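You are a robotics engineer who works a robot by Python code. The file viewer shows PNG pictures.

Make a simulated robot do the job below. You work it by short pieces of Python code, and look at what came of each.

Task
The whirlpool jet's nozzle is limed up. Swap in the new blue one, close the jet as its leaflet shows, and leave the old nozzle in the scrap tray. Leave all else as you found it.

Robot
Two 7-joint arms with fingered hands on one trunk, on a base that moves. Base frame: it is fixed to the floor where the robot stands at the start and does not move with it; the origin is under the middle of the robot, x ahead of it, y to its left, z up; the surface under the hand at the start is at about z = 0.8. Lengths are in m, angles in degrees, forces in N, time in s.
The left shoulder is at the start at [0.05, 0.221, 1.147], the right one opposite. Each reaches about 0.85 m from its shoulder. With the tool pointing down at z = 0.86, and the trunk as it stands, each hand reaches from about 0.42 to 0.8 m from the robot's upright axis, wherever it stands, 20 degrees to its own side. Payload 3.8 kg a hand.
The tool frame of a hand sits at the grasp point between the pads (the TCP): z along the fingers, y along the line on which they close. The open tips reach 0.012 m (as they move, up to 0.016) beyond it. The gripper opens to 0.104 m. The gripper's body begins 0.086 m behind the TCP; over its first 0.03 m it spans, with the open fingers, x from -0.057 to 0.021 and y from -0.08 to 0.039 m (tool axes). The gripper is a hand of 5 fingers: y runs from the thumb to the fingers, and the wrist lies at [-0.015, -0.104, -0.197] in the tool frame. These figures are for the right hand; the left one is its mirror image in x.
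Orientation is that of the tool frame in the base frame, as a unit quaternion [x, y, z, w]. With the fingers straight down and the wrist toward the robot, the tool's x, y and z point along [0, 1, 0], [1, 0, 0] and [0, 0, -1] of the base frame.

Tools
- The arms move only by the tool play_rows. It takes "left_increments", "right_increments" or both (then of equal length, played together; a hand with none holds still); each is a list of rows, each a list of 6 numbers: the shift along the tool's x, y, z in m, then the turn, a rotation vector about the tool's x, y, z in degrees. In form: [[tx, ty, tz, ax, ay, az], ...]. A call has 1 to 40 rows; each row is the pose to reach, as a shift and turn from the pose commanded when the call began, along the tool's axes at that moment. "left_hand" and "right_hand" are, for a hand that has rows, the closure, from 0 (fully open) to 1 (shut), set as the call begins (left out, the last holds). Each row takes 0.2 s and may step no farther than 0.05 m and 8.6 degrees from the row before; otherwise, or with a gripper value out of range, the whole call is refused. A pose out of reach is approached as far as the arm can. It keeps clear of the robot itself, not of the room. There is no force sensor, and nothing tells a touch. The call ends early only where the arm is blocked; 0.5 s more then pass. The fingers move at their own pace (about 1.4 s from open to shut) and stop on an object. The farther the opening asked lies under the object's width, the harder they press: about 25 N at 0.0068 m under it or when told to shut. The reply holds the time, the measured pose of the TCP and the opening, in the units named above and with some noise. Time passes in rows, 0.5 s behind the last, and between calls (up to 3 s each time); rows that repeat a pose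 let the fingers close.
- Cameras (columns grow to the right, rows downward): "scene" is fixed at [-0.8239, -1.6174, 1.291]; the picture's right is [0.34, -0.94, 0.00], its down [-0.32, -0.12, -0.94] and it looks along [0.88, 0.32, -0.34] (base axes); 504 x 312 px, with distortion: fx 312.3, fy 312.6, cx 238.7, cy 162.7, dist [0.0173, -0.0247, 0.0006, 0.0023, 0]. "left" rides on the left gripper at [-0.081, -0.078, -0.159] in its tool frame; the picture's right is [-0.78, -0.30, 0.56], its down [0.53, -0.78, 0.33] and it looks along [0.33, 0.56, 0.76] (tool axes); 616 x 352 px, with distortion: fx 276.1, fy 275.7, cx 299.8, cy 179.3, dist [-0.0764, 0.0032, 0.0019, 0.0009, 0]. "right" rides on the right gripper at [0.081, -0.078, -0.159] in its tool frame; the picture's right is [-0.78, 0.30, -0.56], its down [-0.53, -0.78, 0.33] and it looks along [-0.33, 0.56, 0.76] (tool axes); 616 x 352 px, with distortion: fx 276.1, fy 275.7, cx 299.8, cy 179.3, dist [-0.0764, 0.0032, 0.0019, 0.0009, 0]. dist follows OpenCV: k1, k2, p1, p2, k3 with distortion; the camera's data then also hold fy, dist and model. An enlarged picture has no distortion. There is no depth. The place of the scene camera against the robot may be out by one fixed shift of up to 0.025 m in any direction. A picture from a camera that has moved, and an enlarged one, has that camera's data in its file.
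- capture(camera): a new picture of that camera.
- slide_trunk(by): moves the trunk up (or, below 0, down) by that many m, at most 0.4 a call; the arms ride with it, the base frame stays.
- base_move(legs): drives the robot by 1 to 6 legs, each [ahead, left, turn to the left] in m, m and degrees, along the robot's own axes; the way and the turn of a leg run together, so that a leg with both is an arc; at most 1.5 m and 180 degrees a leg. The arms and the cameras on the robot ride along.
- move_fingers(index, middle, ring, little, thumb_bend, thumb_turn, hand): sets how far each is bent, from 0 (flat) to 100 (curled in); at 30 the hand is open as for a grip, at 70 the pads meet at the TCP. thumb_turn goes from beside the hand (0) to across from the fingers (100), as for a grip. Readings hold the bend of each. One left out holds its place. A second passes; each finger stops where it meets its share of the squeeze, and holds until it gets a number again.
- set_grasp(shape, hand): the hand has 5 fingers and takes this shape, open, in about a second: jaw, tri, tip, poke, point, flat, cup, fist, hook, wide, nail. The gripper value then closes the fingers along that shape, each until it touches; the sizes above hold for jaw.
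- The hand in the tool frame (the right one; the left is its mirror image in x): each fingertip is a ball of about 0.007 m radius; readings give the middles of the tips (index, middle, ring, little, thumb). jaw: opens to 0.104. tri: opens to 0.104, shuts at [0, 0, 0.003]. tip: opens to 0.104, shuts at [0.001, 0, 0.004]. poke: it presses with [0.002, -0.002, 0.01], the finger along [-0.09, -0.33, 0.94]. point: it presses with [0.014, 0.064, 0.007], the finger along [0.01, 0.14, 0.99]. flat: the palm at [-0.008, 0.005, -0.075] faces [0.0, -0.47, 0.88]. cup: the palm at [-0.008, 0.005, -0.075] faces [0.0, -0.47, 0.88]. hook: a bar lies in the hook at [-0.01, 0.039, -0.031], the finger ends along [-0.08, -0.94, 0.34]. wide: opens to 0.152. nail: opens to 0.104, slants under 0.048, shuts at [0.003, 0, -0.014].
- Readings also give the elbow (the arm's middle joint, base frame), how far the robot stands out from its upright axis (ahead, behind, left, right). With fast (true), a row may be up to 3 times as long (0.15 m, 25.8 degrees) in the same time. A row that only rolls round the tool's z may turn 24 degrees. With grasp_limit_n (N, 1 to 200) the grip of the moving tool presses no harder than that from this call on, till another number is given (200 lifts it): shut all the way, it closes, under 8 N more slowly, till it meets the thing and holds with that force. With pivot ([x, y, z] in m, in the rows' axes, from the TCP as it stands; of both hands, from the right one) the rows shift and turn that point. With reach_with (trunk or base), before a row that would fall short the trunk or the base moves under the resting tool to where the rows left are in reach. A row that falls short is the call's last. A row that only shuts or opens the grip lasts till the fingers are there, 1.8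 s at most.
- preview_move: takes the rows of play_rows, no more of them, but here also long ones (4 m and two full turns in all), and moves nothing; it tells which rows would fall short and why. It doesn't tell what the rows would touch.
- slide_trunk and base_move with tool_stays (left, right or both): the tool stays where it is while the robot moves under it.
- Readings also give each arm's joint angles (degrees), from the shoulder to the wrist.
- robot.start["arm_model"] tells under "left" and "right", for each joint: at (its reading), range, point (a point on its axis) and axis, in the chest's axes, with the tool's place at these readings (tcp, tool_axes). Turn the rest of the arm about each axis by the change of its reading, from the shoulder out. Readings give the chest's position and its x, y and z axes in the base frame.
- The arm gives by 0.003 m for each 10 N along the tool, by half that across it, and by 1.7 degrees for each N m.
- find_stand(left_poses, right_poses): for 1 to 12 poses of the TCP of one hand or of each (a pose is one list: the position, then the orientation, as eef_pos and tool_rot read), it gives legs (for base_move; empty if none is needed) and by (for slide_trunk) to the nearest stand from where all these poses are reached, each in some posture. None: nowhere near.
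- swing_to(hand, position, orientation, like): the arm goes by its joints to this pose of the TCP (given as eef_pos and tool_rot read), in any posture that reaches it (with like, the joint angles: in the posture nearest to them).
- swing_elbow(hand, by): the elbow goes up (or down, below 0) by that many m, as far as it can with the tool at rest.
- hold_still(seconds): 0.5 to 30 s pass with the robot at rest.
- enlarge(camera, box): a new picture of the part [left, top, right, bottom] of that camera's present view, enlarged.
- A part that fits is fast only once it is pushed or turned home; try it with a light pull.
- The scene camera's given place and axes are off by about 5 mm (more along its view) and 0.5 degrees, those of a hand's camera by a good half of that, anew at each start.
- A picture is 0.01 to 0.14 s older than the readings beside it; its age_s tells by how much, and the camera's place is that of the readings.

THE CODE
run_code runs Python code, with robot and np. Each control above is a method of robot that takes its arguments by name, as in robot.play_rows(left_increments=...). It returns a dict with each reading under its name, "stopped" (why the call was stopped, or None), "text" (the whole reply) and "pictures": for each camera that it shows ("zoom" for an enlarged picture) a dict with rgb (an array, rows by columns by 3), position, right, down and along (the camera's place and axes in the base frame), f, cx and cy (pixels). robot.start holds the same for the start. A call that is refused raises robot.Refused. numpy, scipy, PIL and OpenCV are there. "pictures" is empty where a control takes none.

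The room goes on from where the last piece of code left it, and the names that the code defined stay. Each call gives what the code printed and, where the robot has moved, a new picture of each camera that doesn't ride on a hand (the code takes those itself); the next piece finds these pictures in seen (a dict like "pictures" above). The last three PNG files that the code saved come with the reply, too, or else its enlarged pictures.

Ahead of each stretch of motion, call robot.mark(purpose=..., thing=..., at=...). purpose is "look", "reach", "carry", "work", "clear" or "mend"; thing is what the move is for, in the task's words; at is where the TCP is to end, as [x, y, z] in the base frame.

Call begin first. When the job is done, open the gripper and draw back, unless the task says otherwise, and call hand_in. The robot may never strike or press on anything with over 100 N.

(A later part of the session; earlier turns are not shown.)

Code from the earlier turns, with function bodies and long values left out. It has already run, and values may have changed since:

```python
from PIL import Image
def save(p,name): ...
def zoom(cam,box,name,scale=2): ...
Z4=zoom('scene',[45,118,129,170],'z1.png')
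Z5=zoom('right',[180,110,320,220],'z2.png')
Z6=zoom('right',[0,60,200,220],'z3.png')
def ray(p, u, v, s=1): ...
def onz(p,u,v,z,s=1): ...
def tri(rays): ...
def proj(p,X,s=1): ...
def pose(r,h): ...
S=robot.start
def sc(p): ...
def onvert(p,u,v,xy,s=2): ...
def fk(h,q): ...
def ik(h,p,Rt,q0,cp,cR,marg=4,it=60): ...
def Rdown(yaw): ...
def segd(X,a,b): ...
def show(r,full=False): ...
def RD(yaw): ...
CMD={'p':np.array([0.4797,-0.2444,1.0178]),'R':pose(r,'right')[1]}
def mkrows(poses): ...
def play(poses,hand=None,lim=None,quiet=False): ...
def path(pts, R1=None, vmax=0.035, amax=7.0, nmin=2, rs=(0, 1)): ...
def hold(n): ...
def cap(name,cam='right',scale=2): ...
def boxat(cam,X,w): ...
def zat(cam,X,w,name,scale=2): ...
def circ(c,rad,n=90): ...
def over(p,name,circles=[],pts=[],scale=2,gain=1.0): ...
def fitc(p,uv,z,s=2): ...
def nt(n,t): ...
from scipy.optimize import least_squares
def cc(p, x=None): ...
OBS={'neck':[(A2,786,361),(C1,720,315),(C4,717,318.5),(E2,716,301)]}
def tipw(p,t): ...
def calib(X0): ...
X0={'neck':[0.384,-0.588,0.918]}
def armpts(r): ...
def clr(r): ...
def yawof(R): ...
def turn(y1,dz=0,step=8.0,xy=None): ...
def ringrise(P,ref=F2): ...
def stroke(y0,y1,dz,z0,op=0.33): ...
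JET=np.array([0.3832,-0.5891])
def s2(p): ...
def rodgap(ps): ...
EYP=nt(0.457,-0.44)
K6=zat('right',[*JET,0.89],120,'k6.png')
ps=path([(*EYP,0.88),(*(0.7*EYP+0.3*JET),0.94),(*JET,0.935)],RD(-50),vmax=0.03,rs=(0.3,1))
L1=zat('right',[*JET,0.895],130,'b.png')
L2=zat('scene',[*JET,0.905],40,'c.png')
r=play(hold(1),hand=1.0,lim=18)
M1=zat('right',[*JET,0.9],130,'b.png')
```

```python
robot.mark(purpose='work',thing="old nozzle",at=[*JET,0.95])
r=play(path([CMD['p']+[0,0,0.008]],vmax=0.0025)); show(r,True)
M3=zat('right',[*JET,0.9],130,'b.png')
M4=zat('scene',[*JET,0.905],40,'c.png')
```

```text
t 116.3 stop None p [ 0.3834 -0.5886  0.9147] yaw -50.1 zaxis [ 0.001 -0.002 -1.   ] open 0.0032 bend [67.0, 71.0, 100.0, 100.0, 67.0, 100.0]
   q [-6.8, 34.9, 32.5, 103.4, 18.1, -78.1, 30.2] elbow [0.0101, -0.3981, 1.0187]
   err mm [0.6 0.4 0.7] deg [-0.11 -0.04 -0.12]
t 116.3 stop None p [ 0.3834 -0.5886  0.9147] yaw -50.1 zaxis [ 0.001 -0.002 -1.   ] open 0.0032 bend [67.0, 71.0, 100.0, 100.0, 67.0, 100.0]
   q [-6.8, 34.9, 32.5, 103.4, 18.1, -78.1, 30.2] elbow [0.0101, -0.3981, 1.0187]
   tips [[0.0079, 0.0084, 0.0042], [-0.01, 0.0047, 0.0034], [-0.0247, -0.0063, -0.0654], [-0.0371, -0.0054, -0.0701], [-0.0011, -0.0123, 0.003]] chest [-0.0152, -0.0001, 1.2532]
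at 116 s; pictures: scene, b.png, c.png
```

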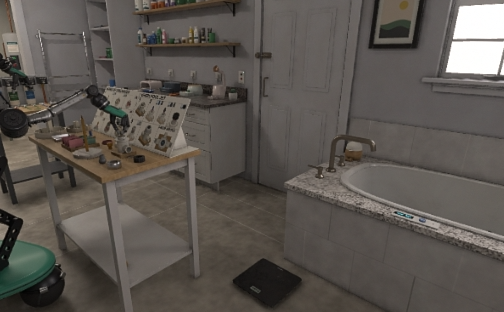

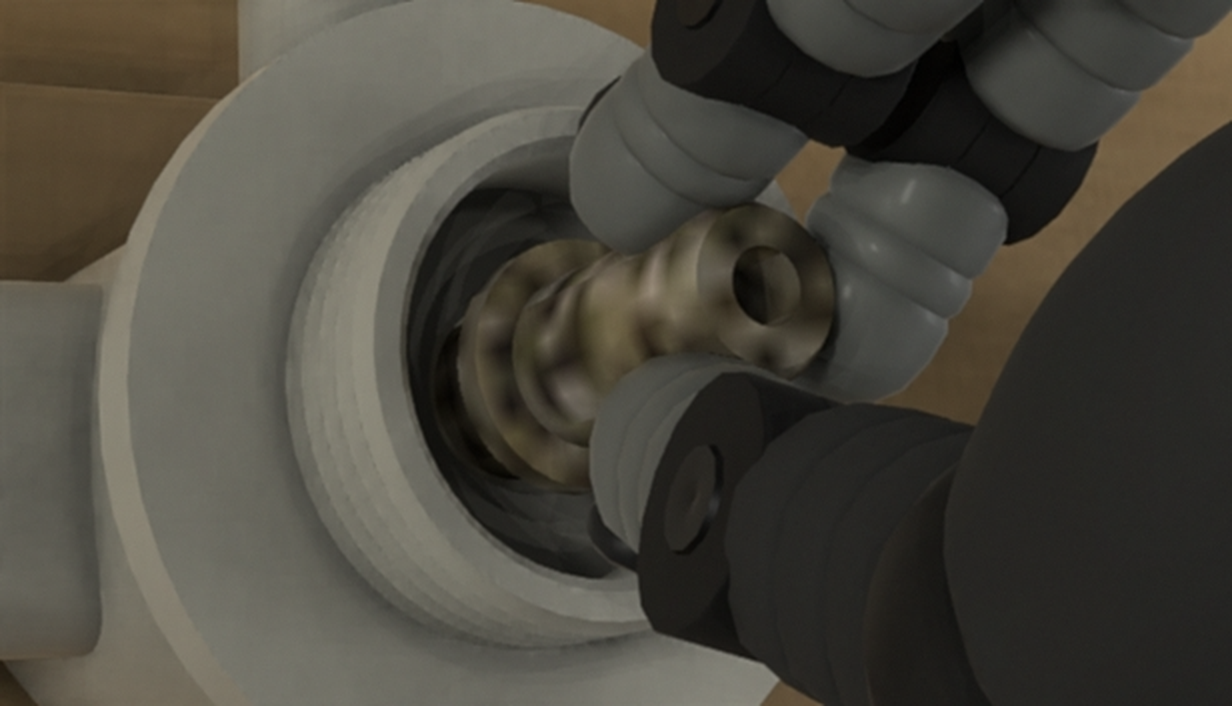

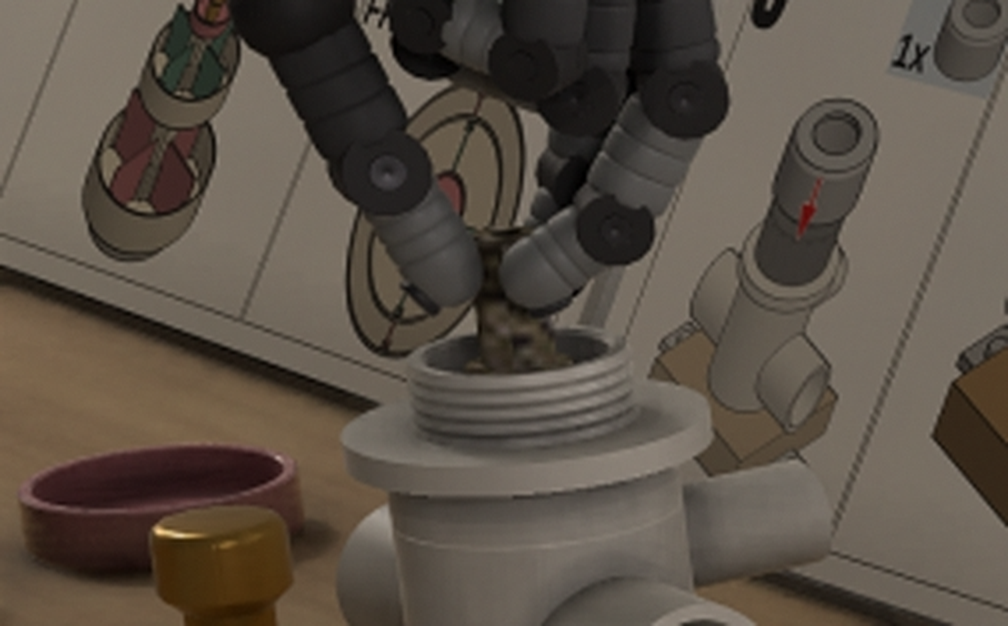

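```python
r=play(path([(0.3828,-0.589,0.955)],vmax=0.009),lim=10); show(r,True)
M5=zat('right',[*JET,0.915],160,'b.png')
M6=zat('scene',[*JET,0.92],40,'c.png')
```

```text
t 117.9 stop None p [ 0.3834 -0.5892  0.9558] yaw -50.1 zaxis [ 0.001 -0.002 -1.   ] open 0.0023 bend [67.0, 70.0, 100.0, 100.0, 67.0, 100.0]
   q [-5.0, 37.4, 34.4, 106.3, 20.2, -84.1, 29.7] elbow [0.0184, -0.412, 1.0316]
   err mm [ 0.6 -0.2  0.8] deg [-0.11 -0.04 -0.12]
t 117.9 stop None p [ 0.3834 -0.5892  0.9558] yaw -50.1 zaxis [ 0.001 -0.002 -1.   ] open 0.0023 bend [67.0, 70.0, 100.0, 100.0, 67.0, 100.0]
   q [-5.0, 37.4, 34.4, 106.3, 20.2, -84.1, 29.7] elbow [0.0184, -0.412, 1.0316]
   tips [[0.0098, 0.0084, 0.0056], [-0.0095, 0.0067, 0.0048], [-0.0247, -0.0034, -0.0661], [-0.0367, -0.0053, -0.0711], [-0.0005, -0.0121, 0.0027]] chest [-0.0152, 0.0, 1.2532]
at 118 s; pictures: scene, b.png, c.png
```

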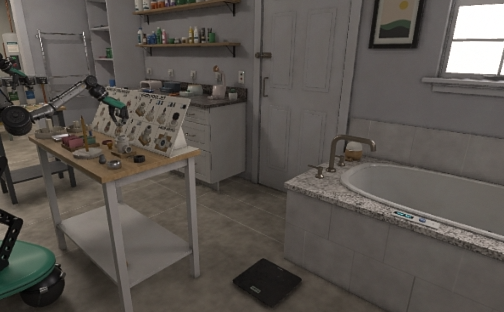

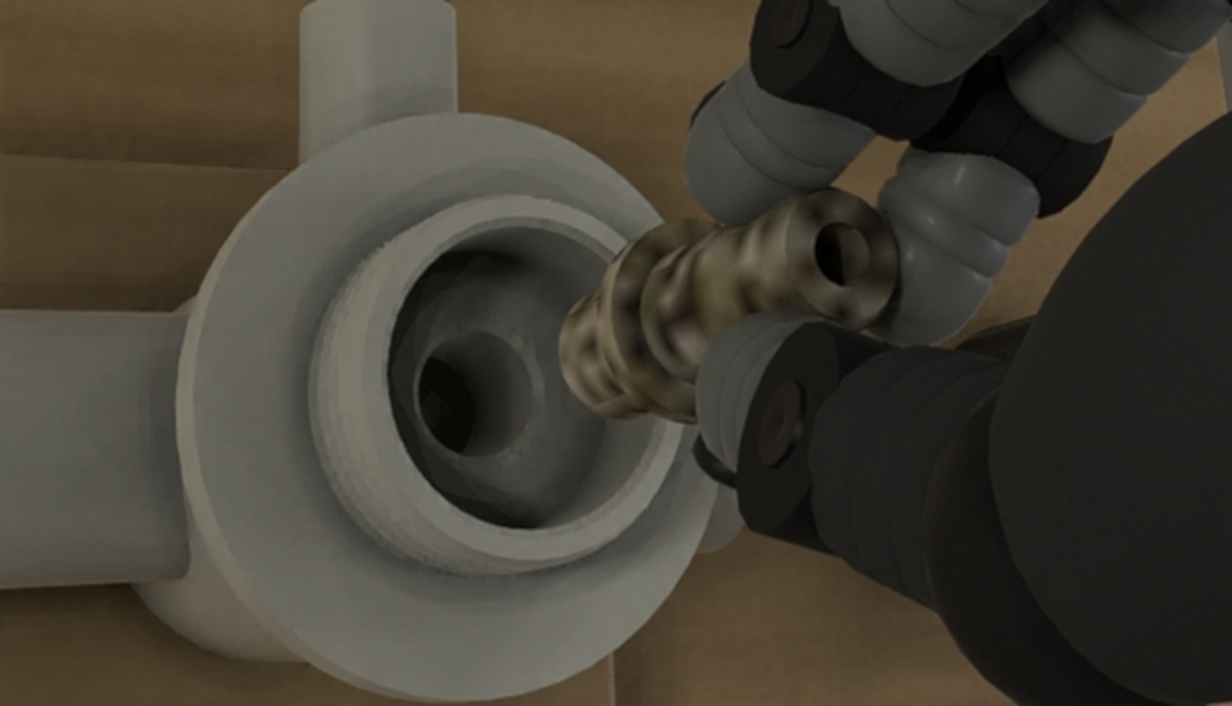

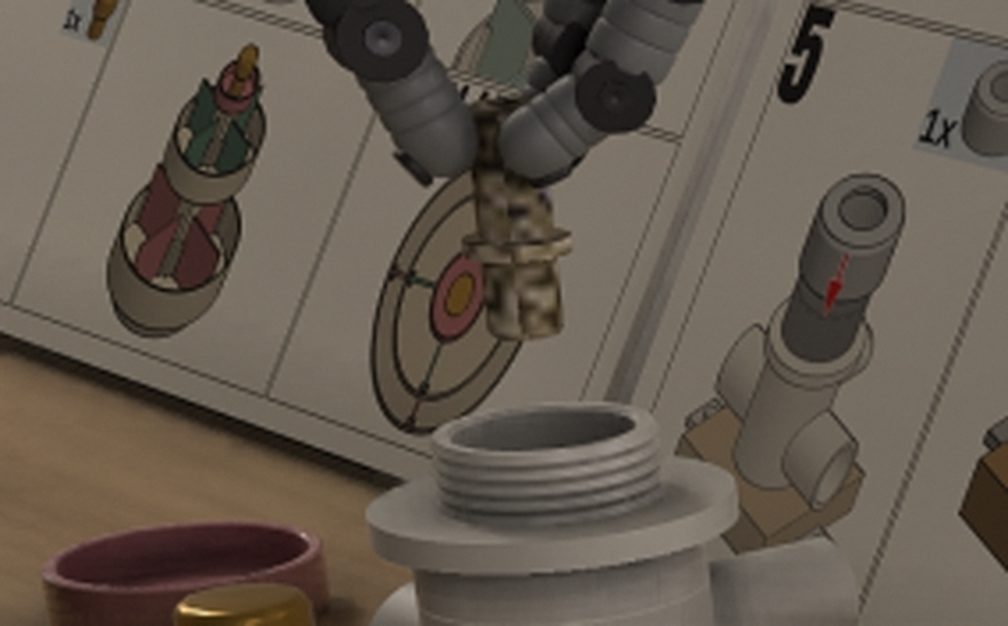

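```python
def withtcp(p,r,h='right'):
    q=dict(p); q['tcp']=pose(r,h); return q
Z5c=cc(withtcp(Z5,S)); Z6c=cc(withtcp(Z6,S))
cs=np.array([onz(Z6c,u,v,0.818,2) for u,v in [(100,210),(705,133),(885,445),(345,617)]]); print(cs,cs.mean(0)); TRAY=cs.mean(0)[:2]
print('new nozzle',tri([ray(s2(sc(Z4)),541,156,2),ray(Z5c,689,289,2)]))
print('bore',fitc(cc(M5),[(418,390),(470,333),(531,400),(480,457)],0.878))
for nm,(u,v) in dict(top=(503,104),flange=(517,243),bot=(526,331)).items(): print(nm,onvert(s2(M6),u,v,JET))
ps=path([(0.44,-0.50,0.99),(0.50,-0.33,1.0),(0.505,-0.13,0.95),(*TRAY,0.90),(*TRAY,0.858)],RD(-10),vmax=0.04,rs=(0.2,0.85))
print(len(ps),rodgap(ps),robot.preview_move(right_increments=mkrows(ps))['text'])
```

```text
[[ 0.4758 -0.0104  0.818 ]
 [ 0.5568 -0.0579  0.818 ]
 [ 0.5132 -0.1297  0.818 ]
 [ 0.4341 -0.082   0.818 ]] [ 0.495 -0.07   0.818]
new nozzle (array([ 0.564 , -0.2117,  0.8453]), [np.float64(0.0026201734848265937), np.float64(0.002620173484826359)])
bore (array([ 0.384 , -0.5889]), np.float64(0.00721594890548867), np.float64(9.218103915978326e-06))
top [ 0.3832 -0.5891  0.9567]
flange [ 0.3826 -0.5885  0.9295]
bot [ 0.3823 -0.5881  0.912 ]
21 {'cam': np.float64(0.113), 'wrist': np.float64(0.098), 'thumb': np.float64(0.079), 'fing': np.float64(0.132), 'fore': np.float64(0.111), 'elbow': np.float64(0.116)} every row is in reach
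right fingertips at the last pose, as now bent (base frame): [[0.506, -0.062, 0.854], [0.5, -0.08, 0.855], [0.488, -0.094, 0.925], [0.484, -0.106, 0.93], [0.484, -0.068, 0.856]]
at 118 s; pictures: scene
```

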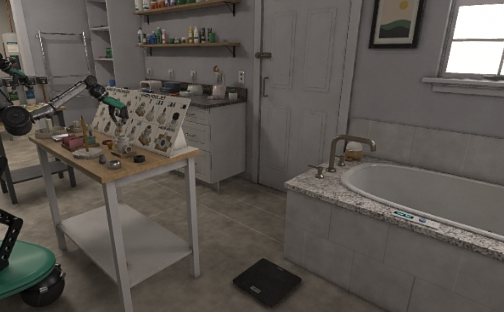

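```python
robot.mark(purpose='carry',thing="old nozzle",at=[*TRAY,0.846])
ps+=[(np.r_[TRAY,z],RD(-10)) for z in (0.852,0.848,0.8465)]
r=play(ps); print(clr(r))
N1=cap('a.png'); N1['tcp']=pose(r,'right')
N2=zat('right',[*TRAY,0.82],220,'b.png')
N3=zat('scene',[*TRAY,0.83],50,'c.png')
```

```text
t 123.3 stop None p [ 0.4964 -0.0708  0.846 ] yaw -10.3 zaxis [ 0.003  0.003 -1.   ] open 0.0023 bend [68.0, 71.0, 100.0, 100.0, 67.0, 100.0]
   q [21.9, 14.0, -39.2, 99.0, -5.3, -80.7, 50.6] elbow [0.1396, -0.2738, 0.9888]
   err mm [ 1.4 -0.8 -0.5] deg [ 0.15 -0.18 -0.3 ]
0.23
at 123 s; pictures: scene, a.png, b.png, c.png
```

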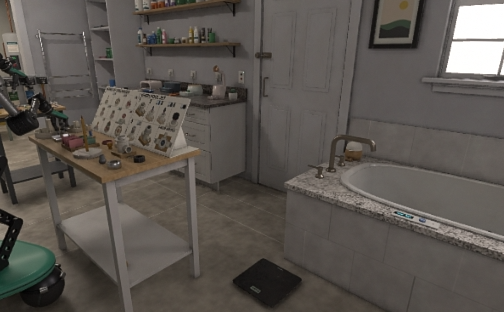

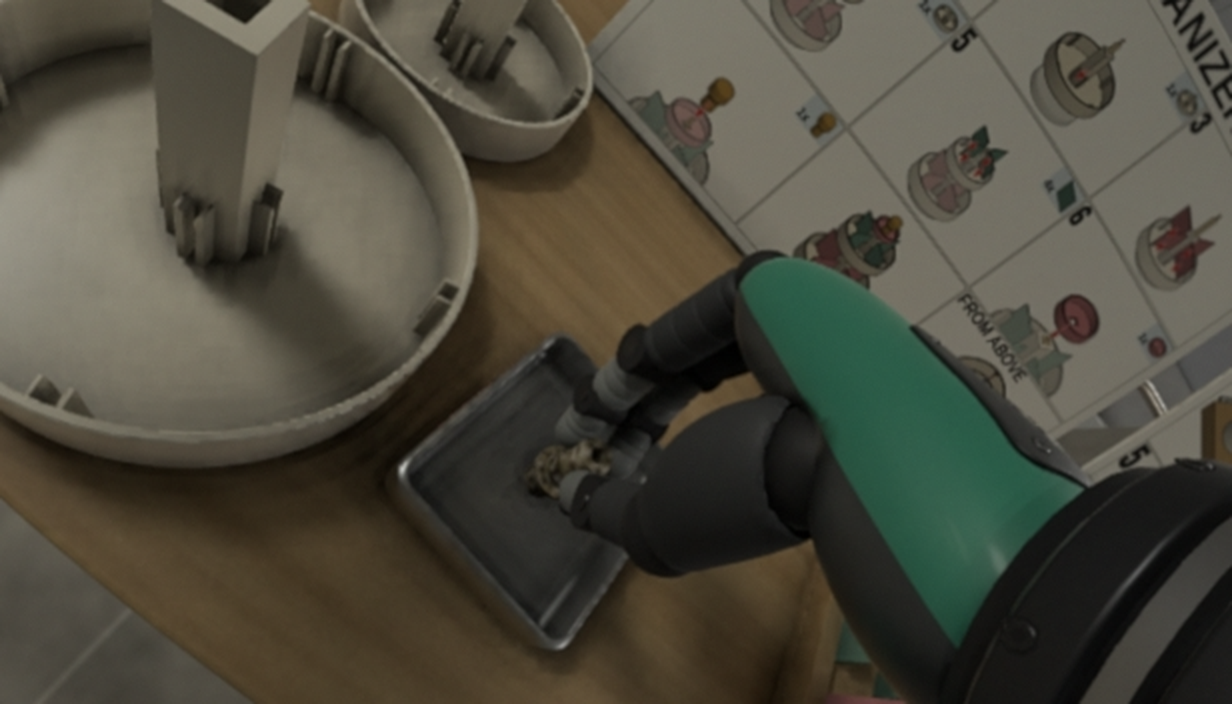

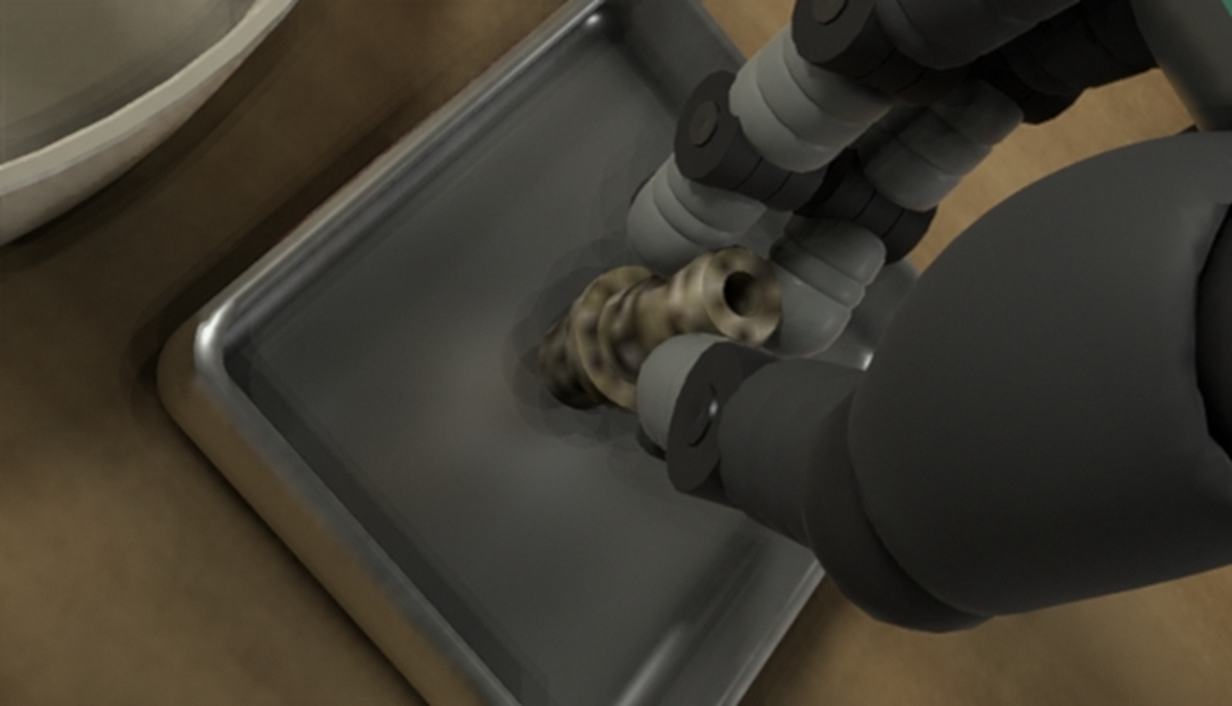

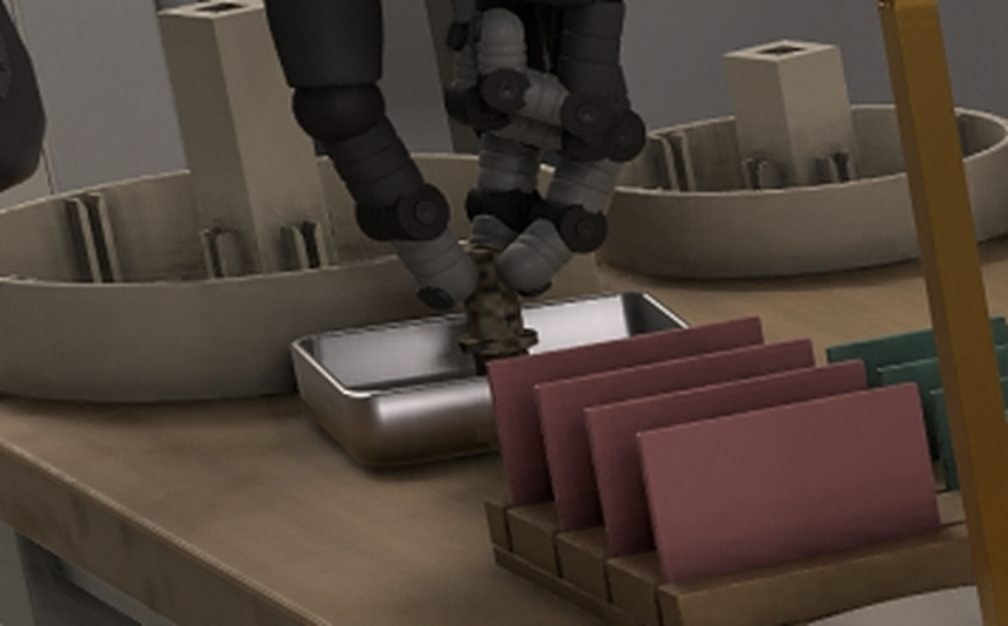

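```python
robot.mark(purpose='clear',thing="old nozzle",at=[*TRAY,0.89])
r=play(hold(1),hand=0.62)
N4=zat('right',[*TRAY,0.82],220,'a.png')
NEW=np.array([0.565,-0.2125])
robot.mark(purpose='reach',thing="new blue nozzle",at=[*NEW,0.844])
ps=path([(*TRAY,0.875),(*(0.6*TRAY+0.4*NEW),0.895),(*NEW,0.875)],RD(-25),vmax=0.03,rs=(0.2,1))
print(rodgap(ps))
r=play(ps)
O1=zat('right',[*NEW,0.835],130,'b.png')
O2=zat('scene',[*NEW,0.845],40,'c.png')
```

```text
t 124.8 stop None p [ 0.4965 -0.0706  0.8463] yaw -10.3 zaxis [ 0.003  0.003 -1.   ] open 0.0391 bend [54.0, 55.0, 95.0, 97.0, 55.0, 100.0]
   q [21.9, 14.0, -39.2, 99.0, -5.3, -80.8, 50.6] elbow [0.1402, -0.2729, 0.9902]
   err mm [ 1.5 -0.6 -0.2] deg [ 0.15 -0.18 -0.3 ]
{'cam': np.float64(0.29), 'wrist': np.float64(0.242), 'thumb': np.float64(0.29), 'fing': np.float64(0.286), 'fore': np.float64(0.137), 'elbow': np.float64(0.122)}
t 127.3 stop None p [ 0.5667 -0.2137  0.8745] yaw -25.3 zaxis [ 0.002  0.001 -1.   ] open 0.0392 bend [54.0, 55.0, 95.0, 96.0, 55.0, 100.0]
   q [27.9, 19.7, -25.5, 90.8, 0.5, -80.8, 48.9] elbow [0.1676, -0.3073, 1.0126]
   err mm [ 1.7 -1.2 -0.5] deg [ 0.06 -0.1  -0.32]
at 127 s; pictures: scene, a.png, b.png, c.png
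```

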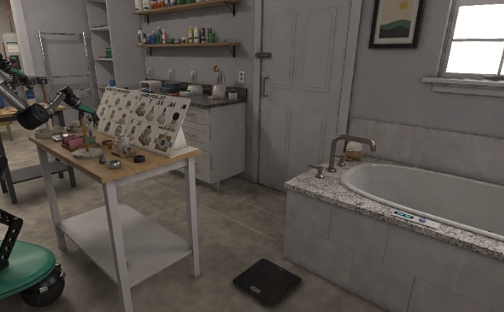

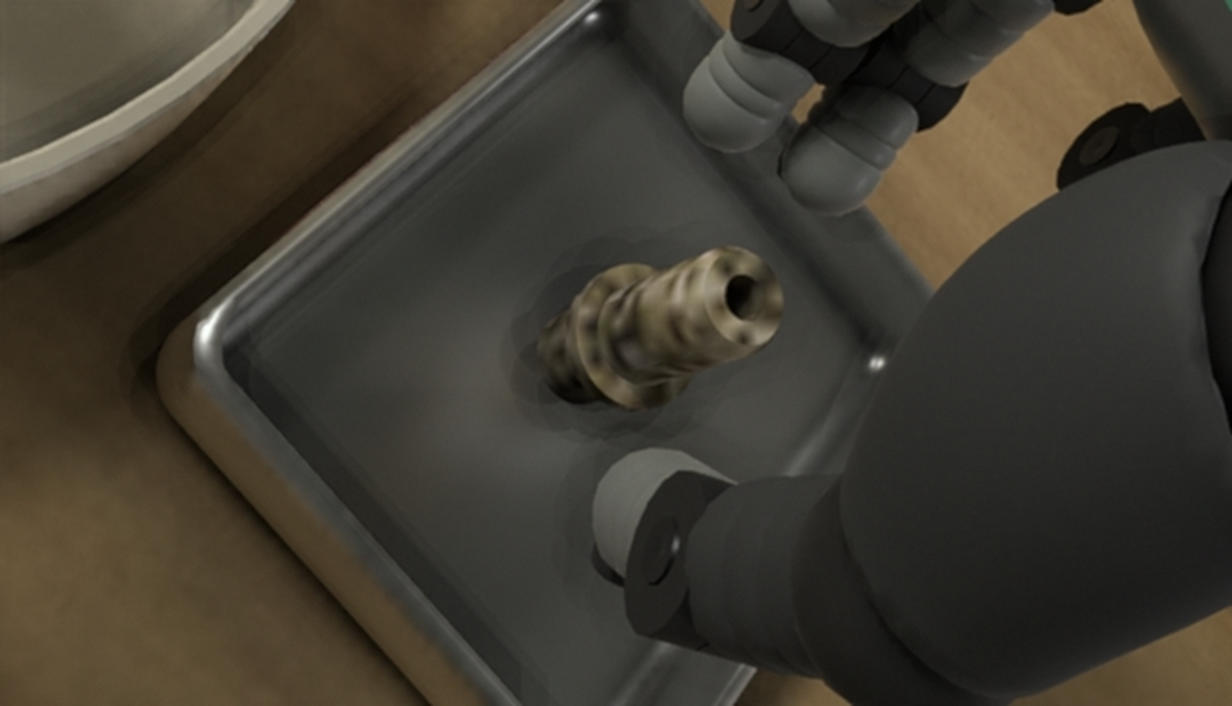

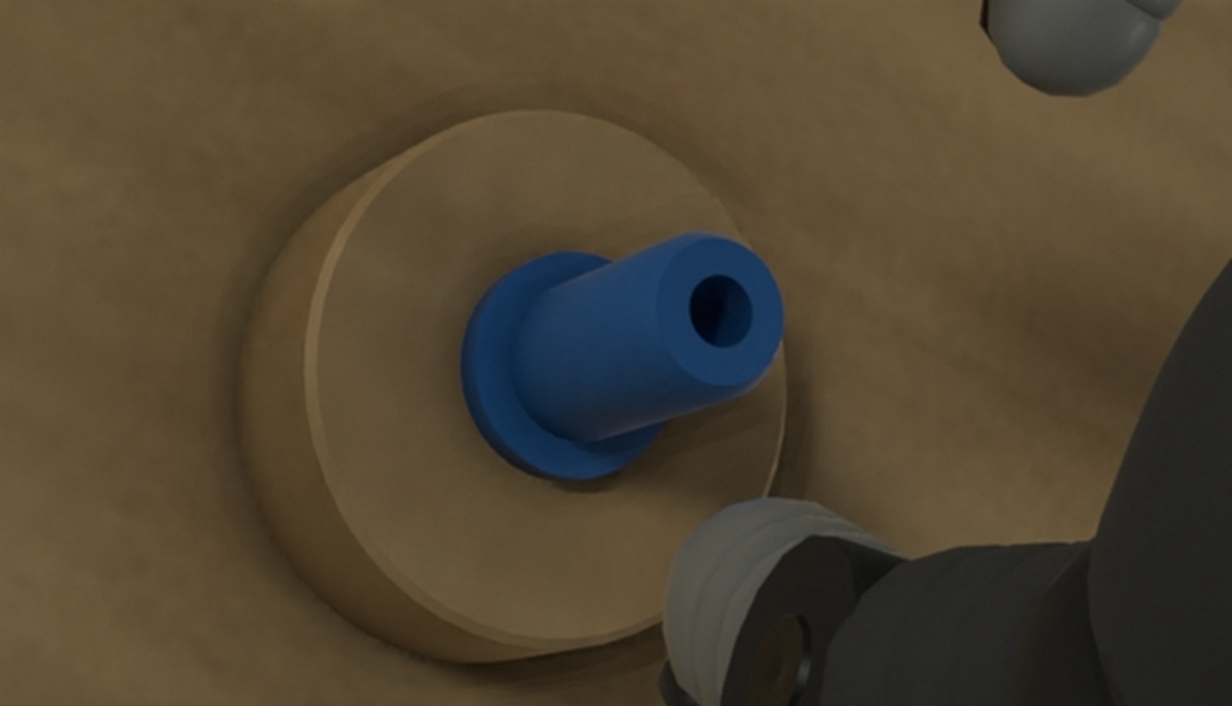

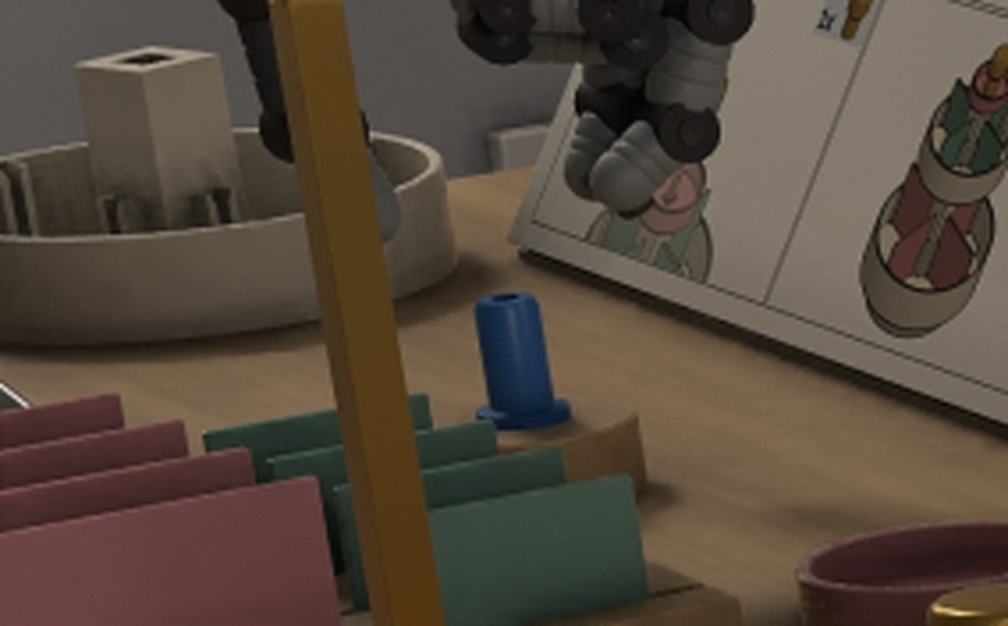

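```python
Z5t=withtcp(Z5,S)
print(tri([ray(cc(O1),721,311,2),ray(cc(Z5t),689,289,2)]))
print(tri([ray(cc(O1),721,311,2),ray(cc(Z5t),689,289,2),ray(s2(O2),506,297,2)]))
for z in (0.846,0.847,0.848,0.849): print(z,onz(cc(O1),721,311,z,2),fitc(cc(O1),[(689,308),(718,275),(752,314),(724,348)],z))
for z in (0.907,0.9085): print('old',z,onz(cc(L1),706,335,z,2),fitc(cc(L1),[(674,333),(703,299),(738,337),(709,372)],z))
# where the old nozzle sat in the hand
for P,(u,v) in ((M1,(697,326)),(M5,(841,254))):
    p,R=P['tcp']; X=onz(cc(P),u,v,p[2]+0.0025,2); print('in tool',R.inv().apply(X-p))
print('holder top',fitc(cc(O1),[(318,370),(540,110),(787,400),(560,636),(400,170),(380,560),(720,195)],0.8185))
```

```text
(array([ 0.5657, -0.2132,  0.8476]), [np.float64(0.0005567307102266647), np.float64(0.0005567307102267033)])
(array([ 0.5649, -0.2128,  0.8456]), [np.float64(0.002266074439586046), np.float64(0.0014211207407808205), np.float64(0.003552191059512896)])
0.846 [ 0.5663 -0.2147  0.846 ] (array([ 0.5663, -0.2147]), np.float64(0.0029622975195281467), np.float64(6.505620078129867e-06))
0.847 [ 0.5661 -0.2141  0.847 ] (array([ 0.5661, -0.2141]), np.float64(0.002946219434019346), np.float64(6.470310347114067e-06))
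0.848 [ 0.5659 -0.2136  0.848 ] (array([ 0.5659, -0.2135]), np.float64(0.0029301413484804305), np.float64(6.435000613584218e-06))
0.849 [ 0.5657 -0.213   0.849 ] (array([ 0.5657, -0.213 ]), np.float64(0.0029140632629775743), np.float64(6.399690918845388e-06))
old 0.907 [ 0.3824 -0.5885  0.907 ] (array([ 0.3824, -0.5885]), np.float64(0.0029627560576623506), np.float64(1.7533104266004816e-05))
old 0.9085 [ 0.3825 -0.5876  0.9085] (array([ 0.3825, -0.5876]), np.float64(0.0029382774457129552), np.float64(1.738824385970816e-05))
in tool [ 0.0011 -0.0011 -0.0025]
in tool [ 0.0022 -0.0006 -0.0025]
holder top (array([ 0.5662, -0.2142]), np.float64(0.023382407165274875), np.float64(0.0005795116453958214))
at 127 s; pictures: none, as the robot has not moved
```

```python
r=play(path([(0.565,-0.2142,0.846)],vmax=0.012),hand=0.68)
r=play(hold(1),hand=1.0,lim=14); show(r,True)
P1=zat('right',[*NEW,0.84],130,'a.png')
robot.mark(purpose='carry',thing="new blue nozzle",at=[*JET,0.906])
r=play(path([CMD['p']+[0,0,0.028]],vmax=0.007)); show(r,True)
P2=zat('right',[*NEW,0.85],150,'b.png')
P3=zat('scene',[*NEW,0.85],40,'c.png')
```

```text
t 128.5 stop None p [ 0.565  -0.2146  0.8472] yaw -25.1 zaxis [ 0.  0. -1.] open 0.0337 bend [57.0, 57.0, 95.0, 96.0, 57.0, 100.0]
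   q [26.8, 20.0, -27.0, 87.6, -0.1, -76.6, 50.5] elbow [0.165, -0.3077, 1.009]
   err mm [ 0.  -0.4  1.2] deg [ 0.    0.   -0.07]
t 130.3 stop None p [ 0.5651 -0.2149  0.8471] yaw -25.1 zaxis [ 0.  0. -1.] open 0.0072 bend [68.0, 70.0, 95.0, 97.0, 65.0, 100.0]
   q [26.8, 20.0, -27.0, 87.5, -0.1, -76.6, 50.5] elbow [0.165, -0.3077, 1.009]
   err mm [ 0.1 -0.7  1.1] deg [ 0.    0.   -0.07]
t 130.3 stop None p [ 0.5651 -0.2149  0.8471] yaw -25.1 zaxis [ 0.  0. -1.] open 0.0072 bend [68.0, 70.0, 95.0, 97.0, 65.0, 100.0]
   q [26.8, 20.0, -27.0, 87.5, -0.1, -76.6, 50.5] elbow [0.165, -0.3077, 1.009]
   tips [[0.0091, 0.0093, 0.0035], [-0.0089, 0.0069, 0.0033], [-0.0253, -0.0072, -0.0561], [-0.0353, -0.0085, -0.0621], [0.0003, -0.0142, 0.0026]] chest [-0.0153, 0.0001, 1.2538]
t 132.1 stop None p [ 0.5656 -0.2145  0.8744] yaw -25.1 zaxis [ 0.  0. -1.] open 0.007 bend [69.0, 70.0, 100.0, 100.0, 66.0, 100.0]
   q [28.0, 20.3, -26.0, 90.9, 1.0, -80.8, 49.2] elbow [0.1648, -0.3102, 1.0148]
   err mm [ 0.6 -0.3  0.4] deg [ 0.    0.   -0.07]
t 132.1 stop None p [ 0.5656 -0.2145  0.8744] yaw -25.1 zaxis [ 0.  0. -1.] open 0.007 bend [69.0, 70.0, 100.0, 100.0, 66.0, 100.0]
   q [28.0, 20.3, -26.0, 90.9, 1.0, -80.8, 49.2] elbow [0.1648, -0.3102, 1.0148]
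   tips [[0.0091, 0.0093, 0.0035], [-0.0101, 0.0062, 0.0036], [-0.0253, -0.0052, -0.065], [-0.0365, -0.0058, -0.0702], [-0.0013, -0.0115, 0.0017]] chest [-0.0153, 0.0001, 1.2538]
at 132 s; pictures: scene, a.png, b.png, c.png
```

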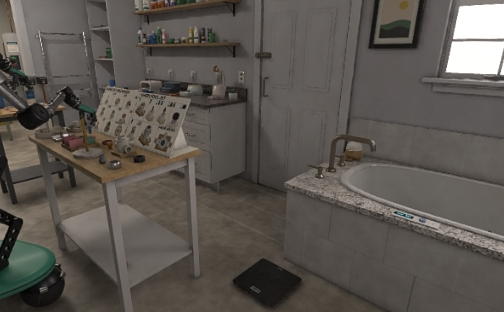

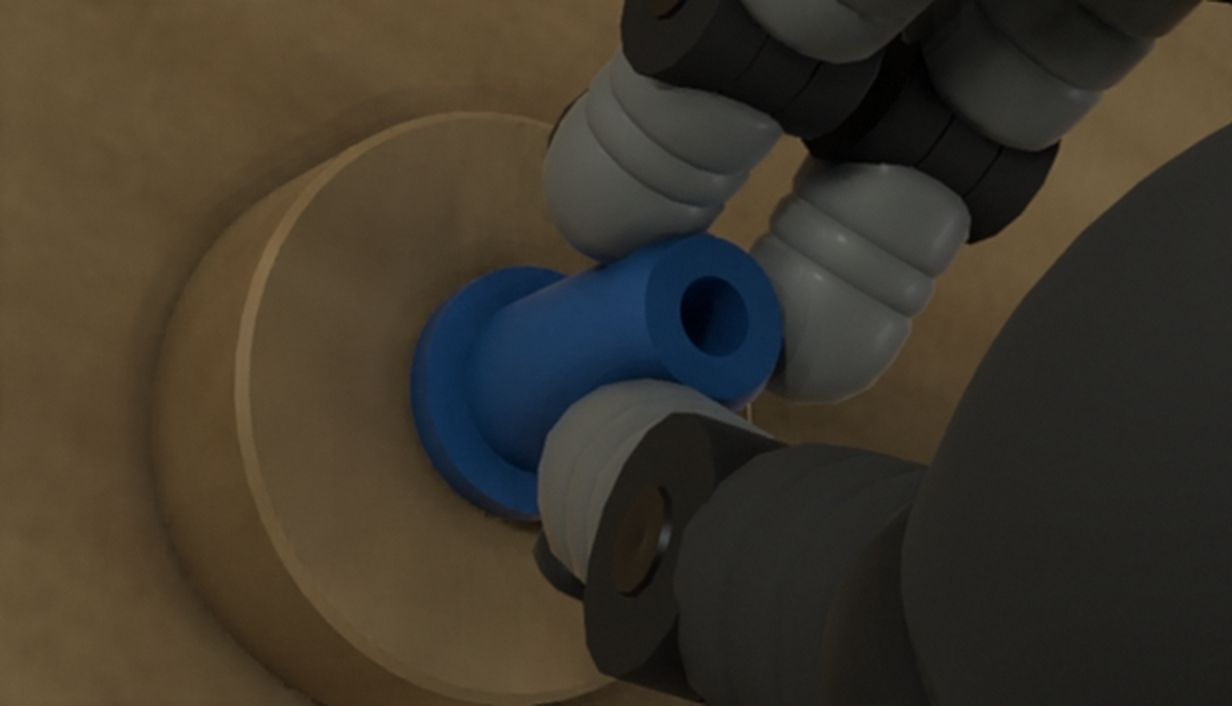

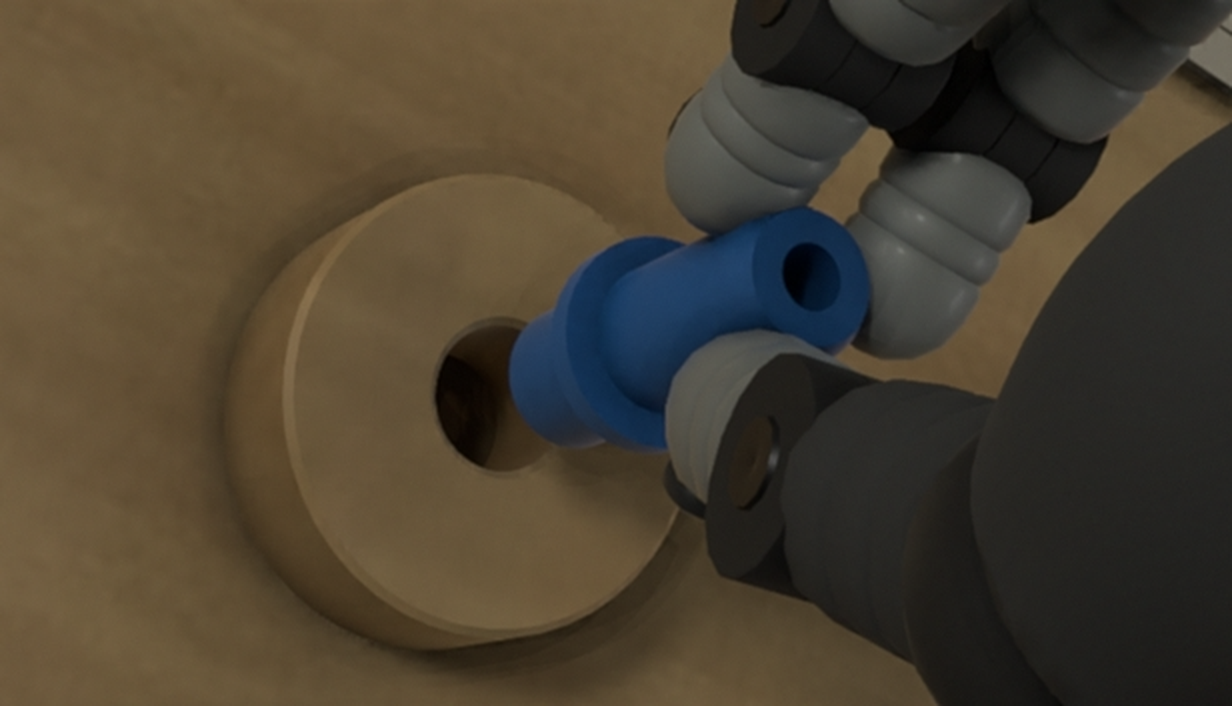

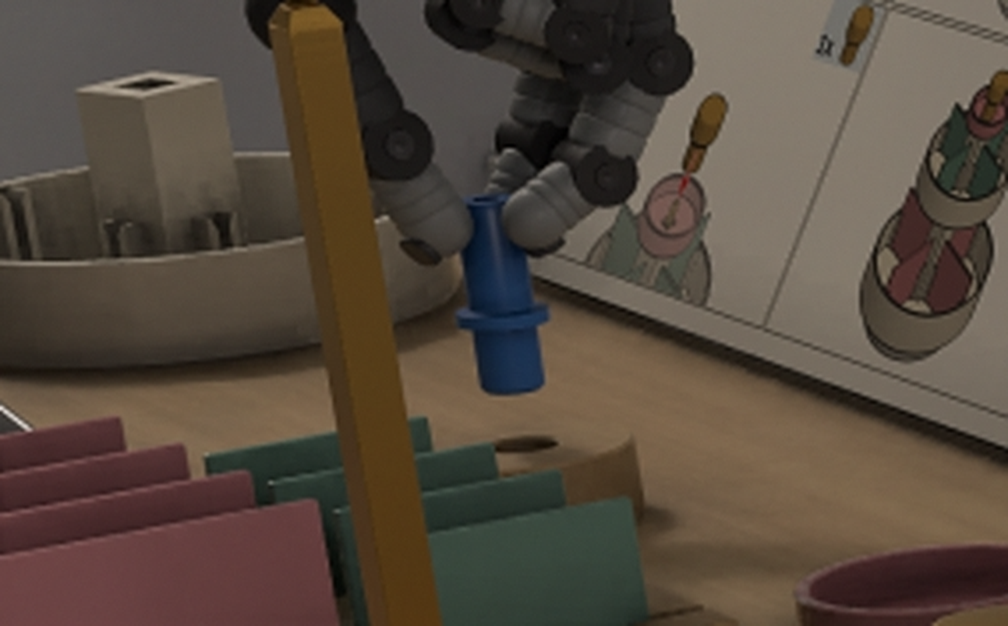

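```python
ps=path([(0.55,-0.235,0.93),(0.50,-0.36,0.99),(0.43,-0.52,0.985),(0.3828,-0.589,0.965),(0.3828,-0.589,0.945)],RD(-50),vmax=0.035,rs=(0.2,0.85))
print(len(ps),rodgap(ps))
r=play(ps); show(r,True)
Q1=zat('right',[*JET,0.91],150,'b.png')
Q2=zat('scene',[*JET,0.915],40,'c.png')
```

```text
19 {'cam': np.float64(0.104), 'wrist': np.float64(0.096), 'thumb': np.float64(0.078), 'fing': np.float64(0.133), 'fore': np.float64(0.111), 'elbow': np.float64(0.111)}
t 136.5 stop None p [ 0.3817 -0.5882  0.9451] yaw -50.1 zaxis [-0.003  0.001 -1.   ] open 0.006 bend [70.0, 70.0, 100.0, 100.0, 66.0, 100.0]
   q [-7.5, 39.1, 33.4, 105.5, 21.8, -82.0, 32.0] elbow [0.0114, -0.4163, 1.035]
   err mm [-1.1  0.8  0.1] deg [ 0.07  0.15 -0.12]
t 136.5 stop None p [ 0.3817 -0.5882  0.9451] yaw -50.1 zaxis [-0.003  0.001 -1.   ] open 0.006 bend [70.0, 70.0, 100.0, 100.0, 66.0, 100.0]
   q [-7.5, 39.1, 33.4, 105.5, 21.8, -82.0, 32.0] elbow [0.0114, -0.4163, 1.035]
   tips [[0.0079, 0.0081, 0.0025], [-0.008, 0.006, 0.003], [-0.0266, -0.0039, -0.0648], [-0.0365, -0.0058, -0.0702], [-0.0009, -0.0134, 0.0022]] chest [-0.0152, 0.0, 1.2533]
at 136 s; pictures: scene, b.png, c.png
```

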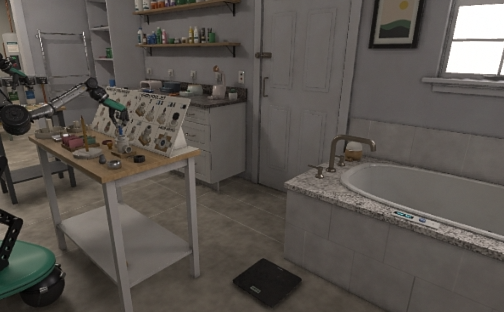

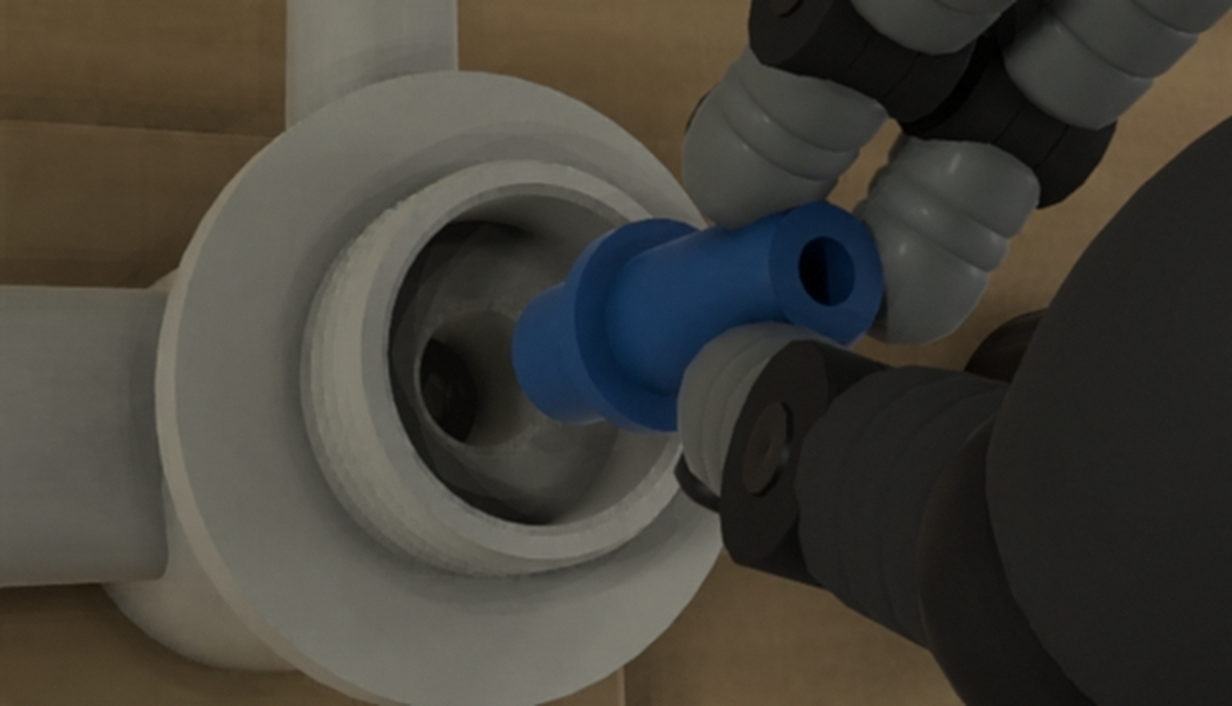

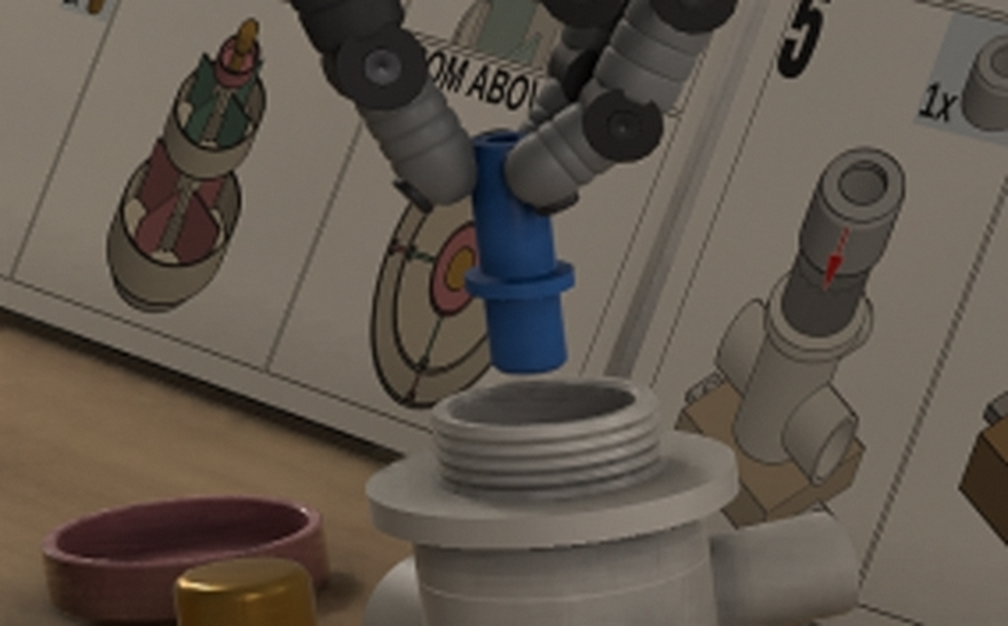

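```python
for nm,(u,v) in dict(top=(502,137),flange=(520,279),bot=(530,364),sock=(546,403)).items(): print(nm,onvert(s2(Q2),u,v,JET))
print('top',onz(cc(Q1),826,271,0.9445,2))
def fitc_r(p,uv,z,rad,s=2):
    X=np.array([onz(p,u,v,z,s) for u,v in uv])[:,:2]; c0=fitc(p,uv,z,s)[0]
    so=least_squares(lambda c:np.linalg.norm(X-c,axis=1)-rad,c0); return so.x,abs(so.fun).max()
bp=[(512,355),(519,322),(524,392),(548,415),(572,424)]
print('bot',fitc(cc(Q1),bp,0.900),fitc_r(cc(Q1),bp,0.900,0.0066))
print('flange top',fitc(cc(Q1),[(575,315),(596,250),(660,219),(596,385),(660,426)],0.9185))
print('bore',fitc(cc(Q1),[(419,378),(440,325),(478,311),(436,425),(480,447),(515,432)],0.8775))
print('rim',fitc(cc(Q1),[(388,350),(525,182),(555,524),(430,228),(430,462),(630,495),(620,215)],0.892))
over(cc(Q1),'a.png',circles=[((*JET,0.8775),0.0072),((*JET,0.893),0.0173),((*JET,0.900),0.0066),((*JET,0.9185),0.0098),((*JET,0.9445),0.003)],gain=1.8)
```

```text
top [ 0.3821 -0.5879  0.9454]
flange [ 0.382  -0.5878  0.9174]
bot [ 0.3819 -0.5876  0.9004]
sock [ 0.3832 -0.5891  0.8924]
top [ 0.3834 -0.589   0.9445]
bot (array([ 0.3839, -0.5884]), np.float64(0.006768225575030317), np.float64(7.421237792978874e-05)) (array([ 0.3839, -0.5882]), np.float64(0.00010553866814085825))
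flange top (array([ 0.3839, -0.5885]), np.float64(0.009685640981569108), np.float64(6.747699408731975e-05))
bore (array([ 0.3849, -0.5892]), np.float64(0.007148162504445584), np.float64(0.0001435099565494976))
rim (array([ 0.3853, -0.59  ]), np.float64(0.01738152595250932), np.float64(0.00014987232292073757))
at 136 s; pictures: a.png
```

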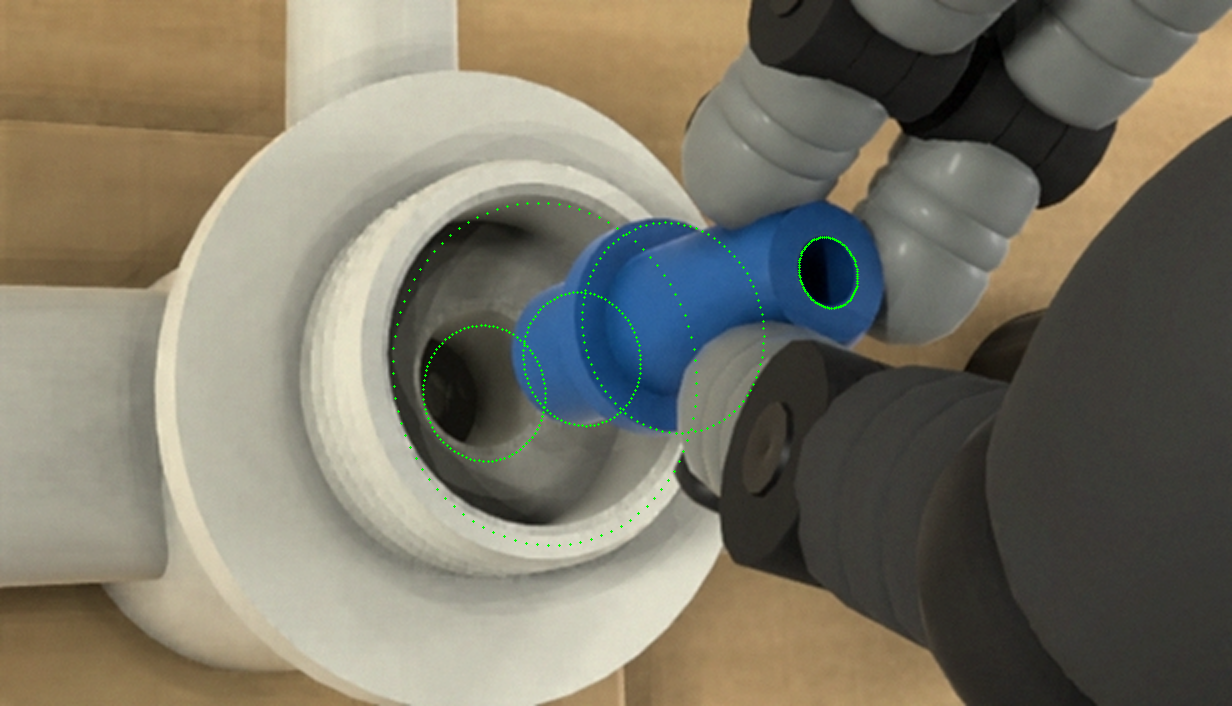

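```python
r=play(path([CMD['p']+[0.0012,-0.0013,-0.019]],vmax=0.007))
Q3=zat('right',[*JET,0.895],130,'b.png')
Q4=zat('scene',[*JET,0.905],40,'c.png')
over(cc(Q3),'b.png',gain=1.8)
```

```text
t 137.5 stop None p [ 0.3838 -0.5903  0.9272] yaw -50.1 zaxis [-0.003  0.003 -1.   ] open 0.006 bend [70.0, 70.0, 100.0, 100.0, 66.0, 100.0]
   q [-7.7, 38.1, 32.2, 103.7, 20.8, -79.3, 32.0] elbow [0.008, -0.4145, 1.0289]
   err mm [-0.2 -0.   1.2] deg [ 0.18  0.19 -0.12]
at 138 s; pictures: scene, c.png, b.png
```

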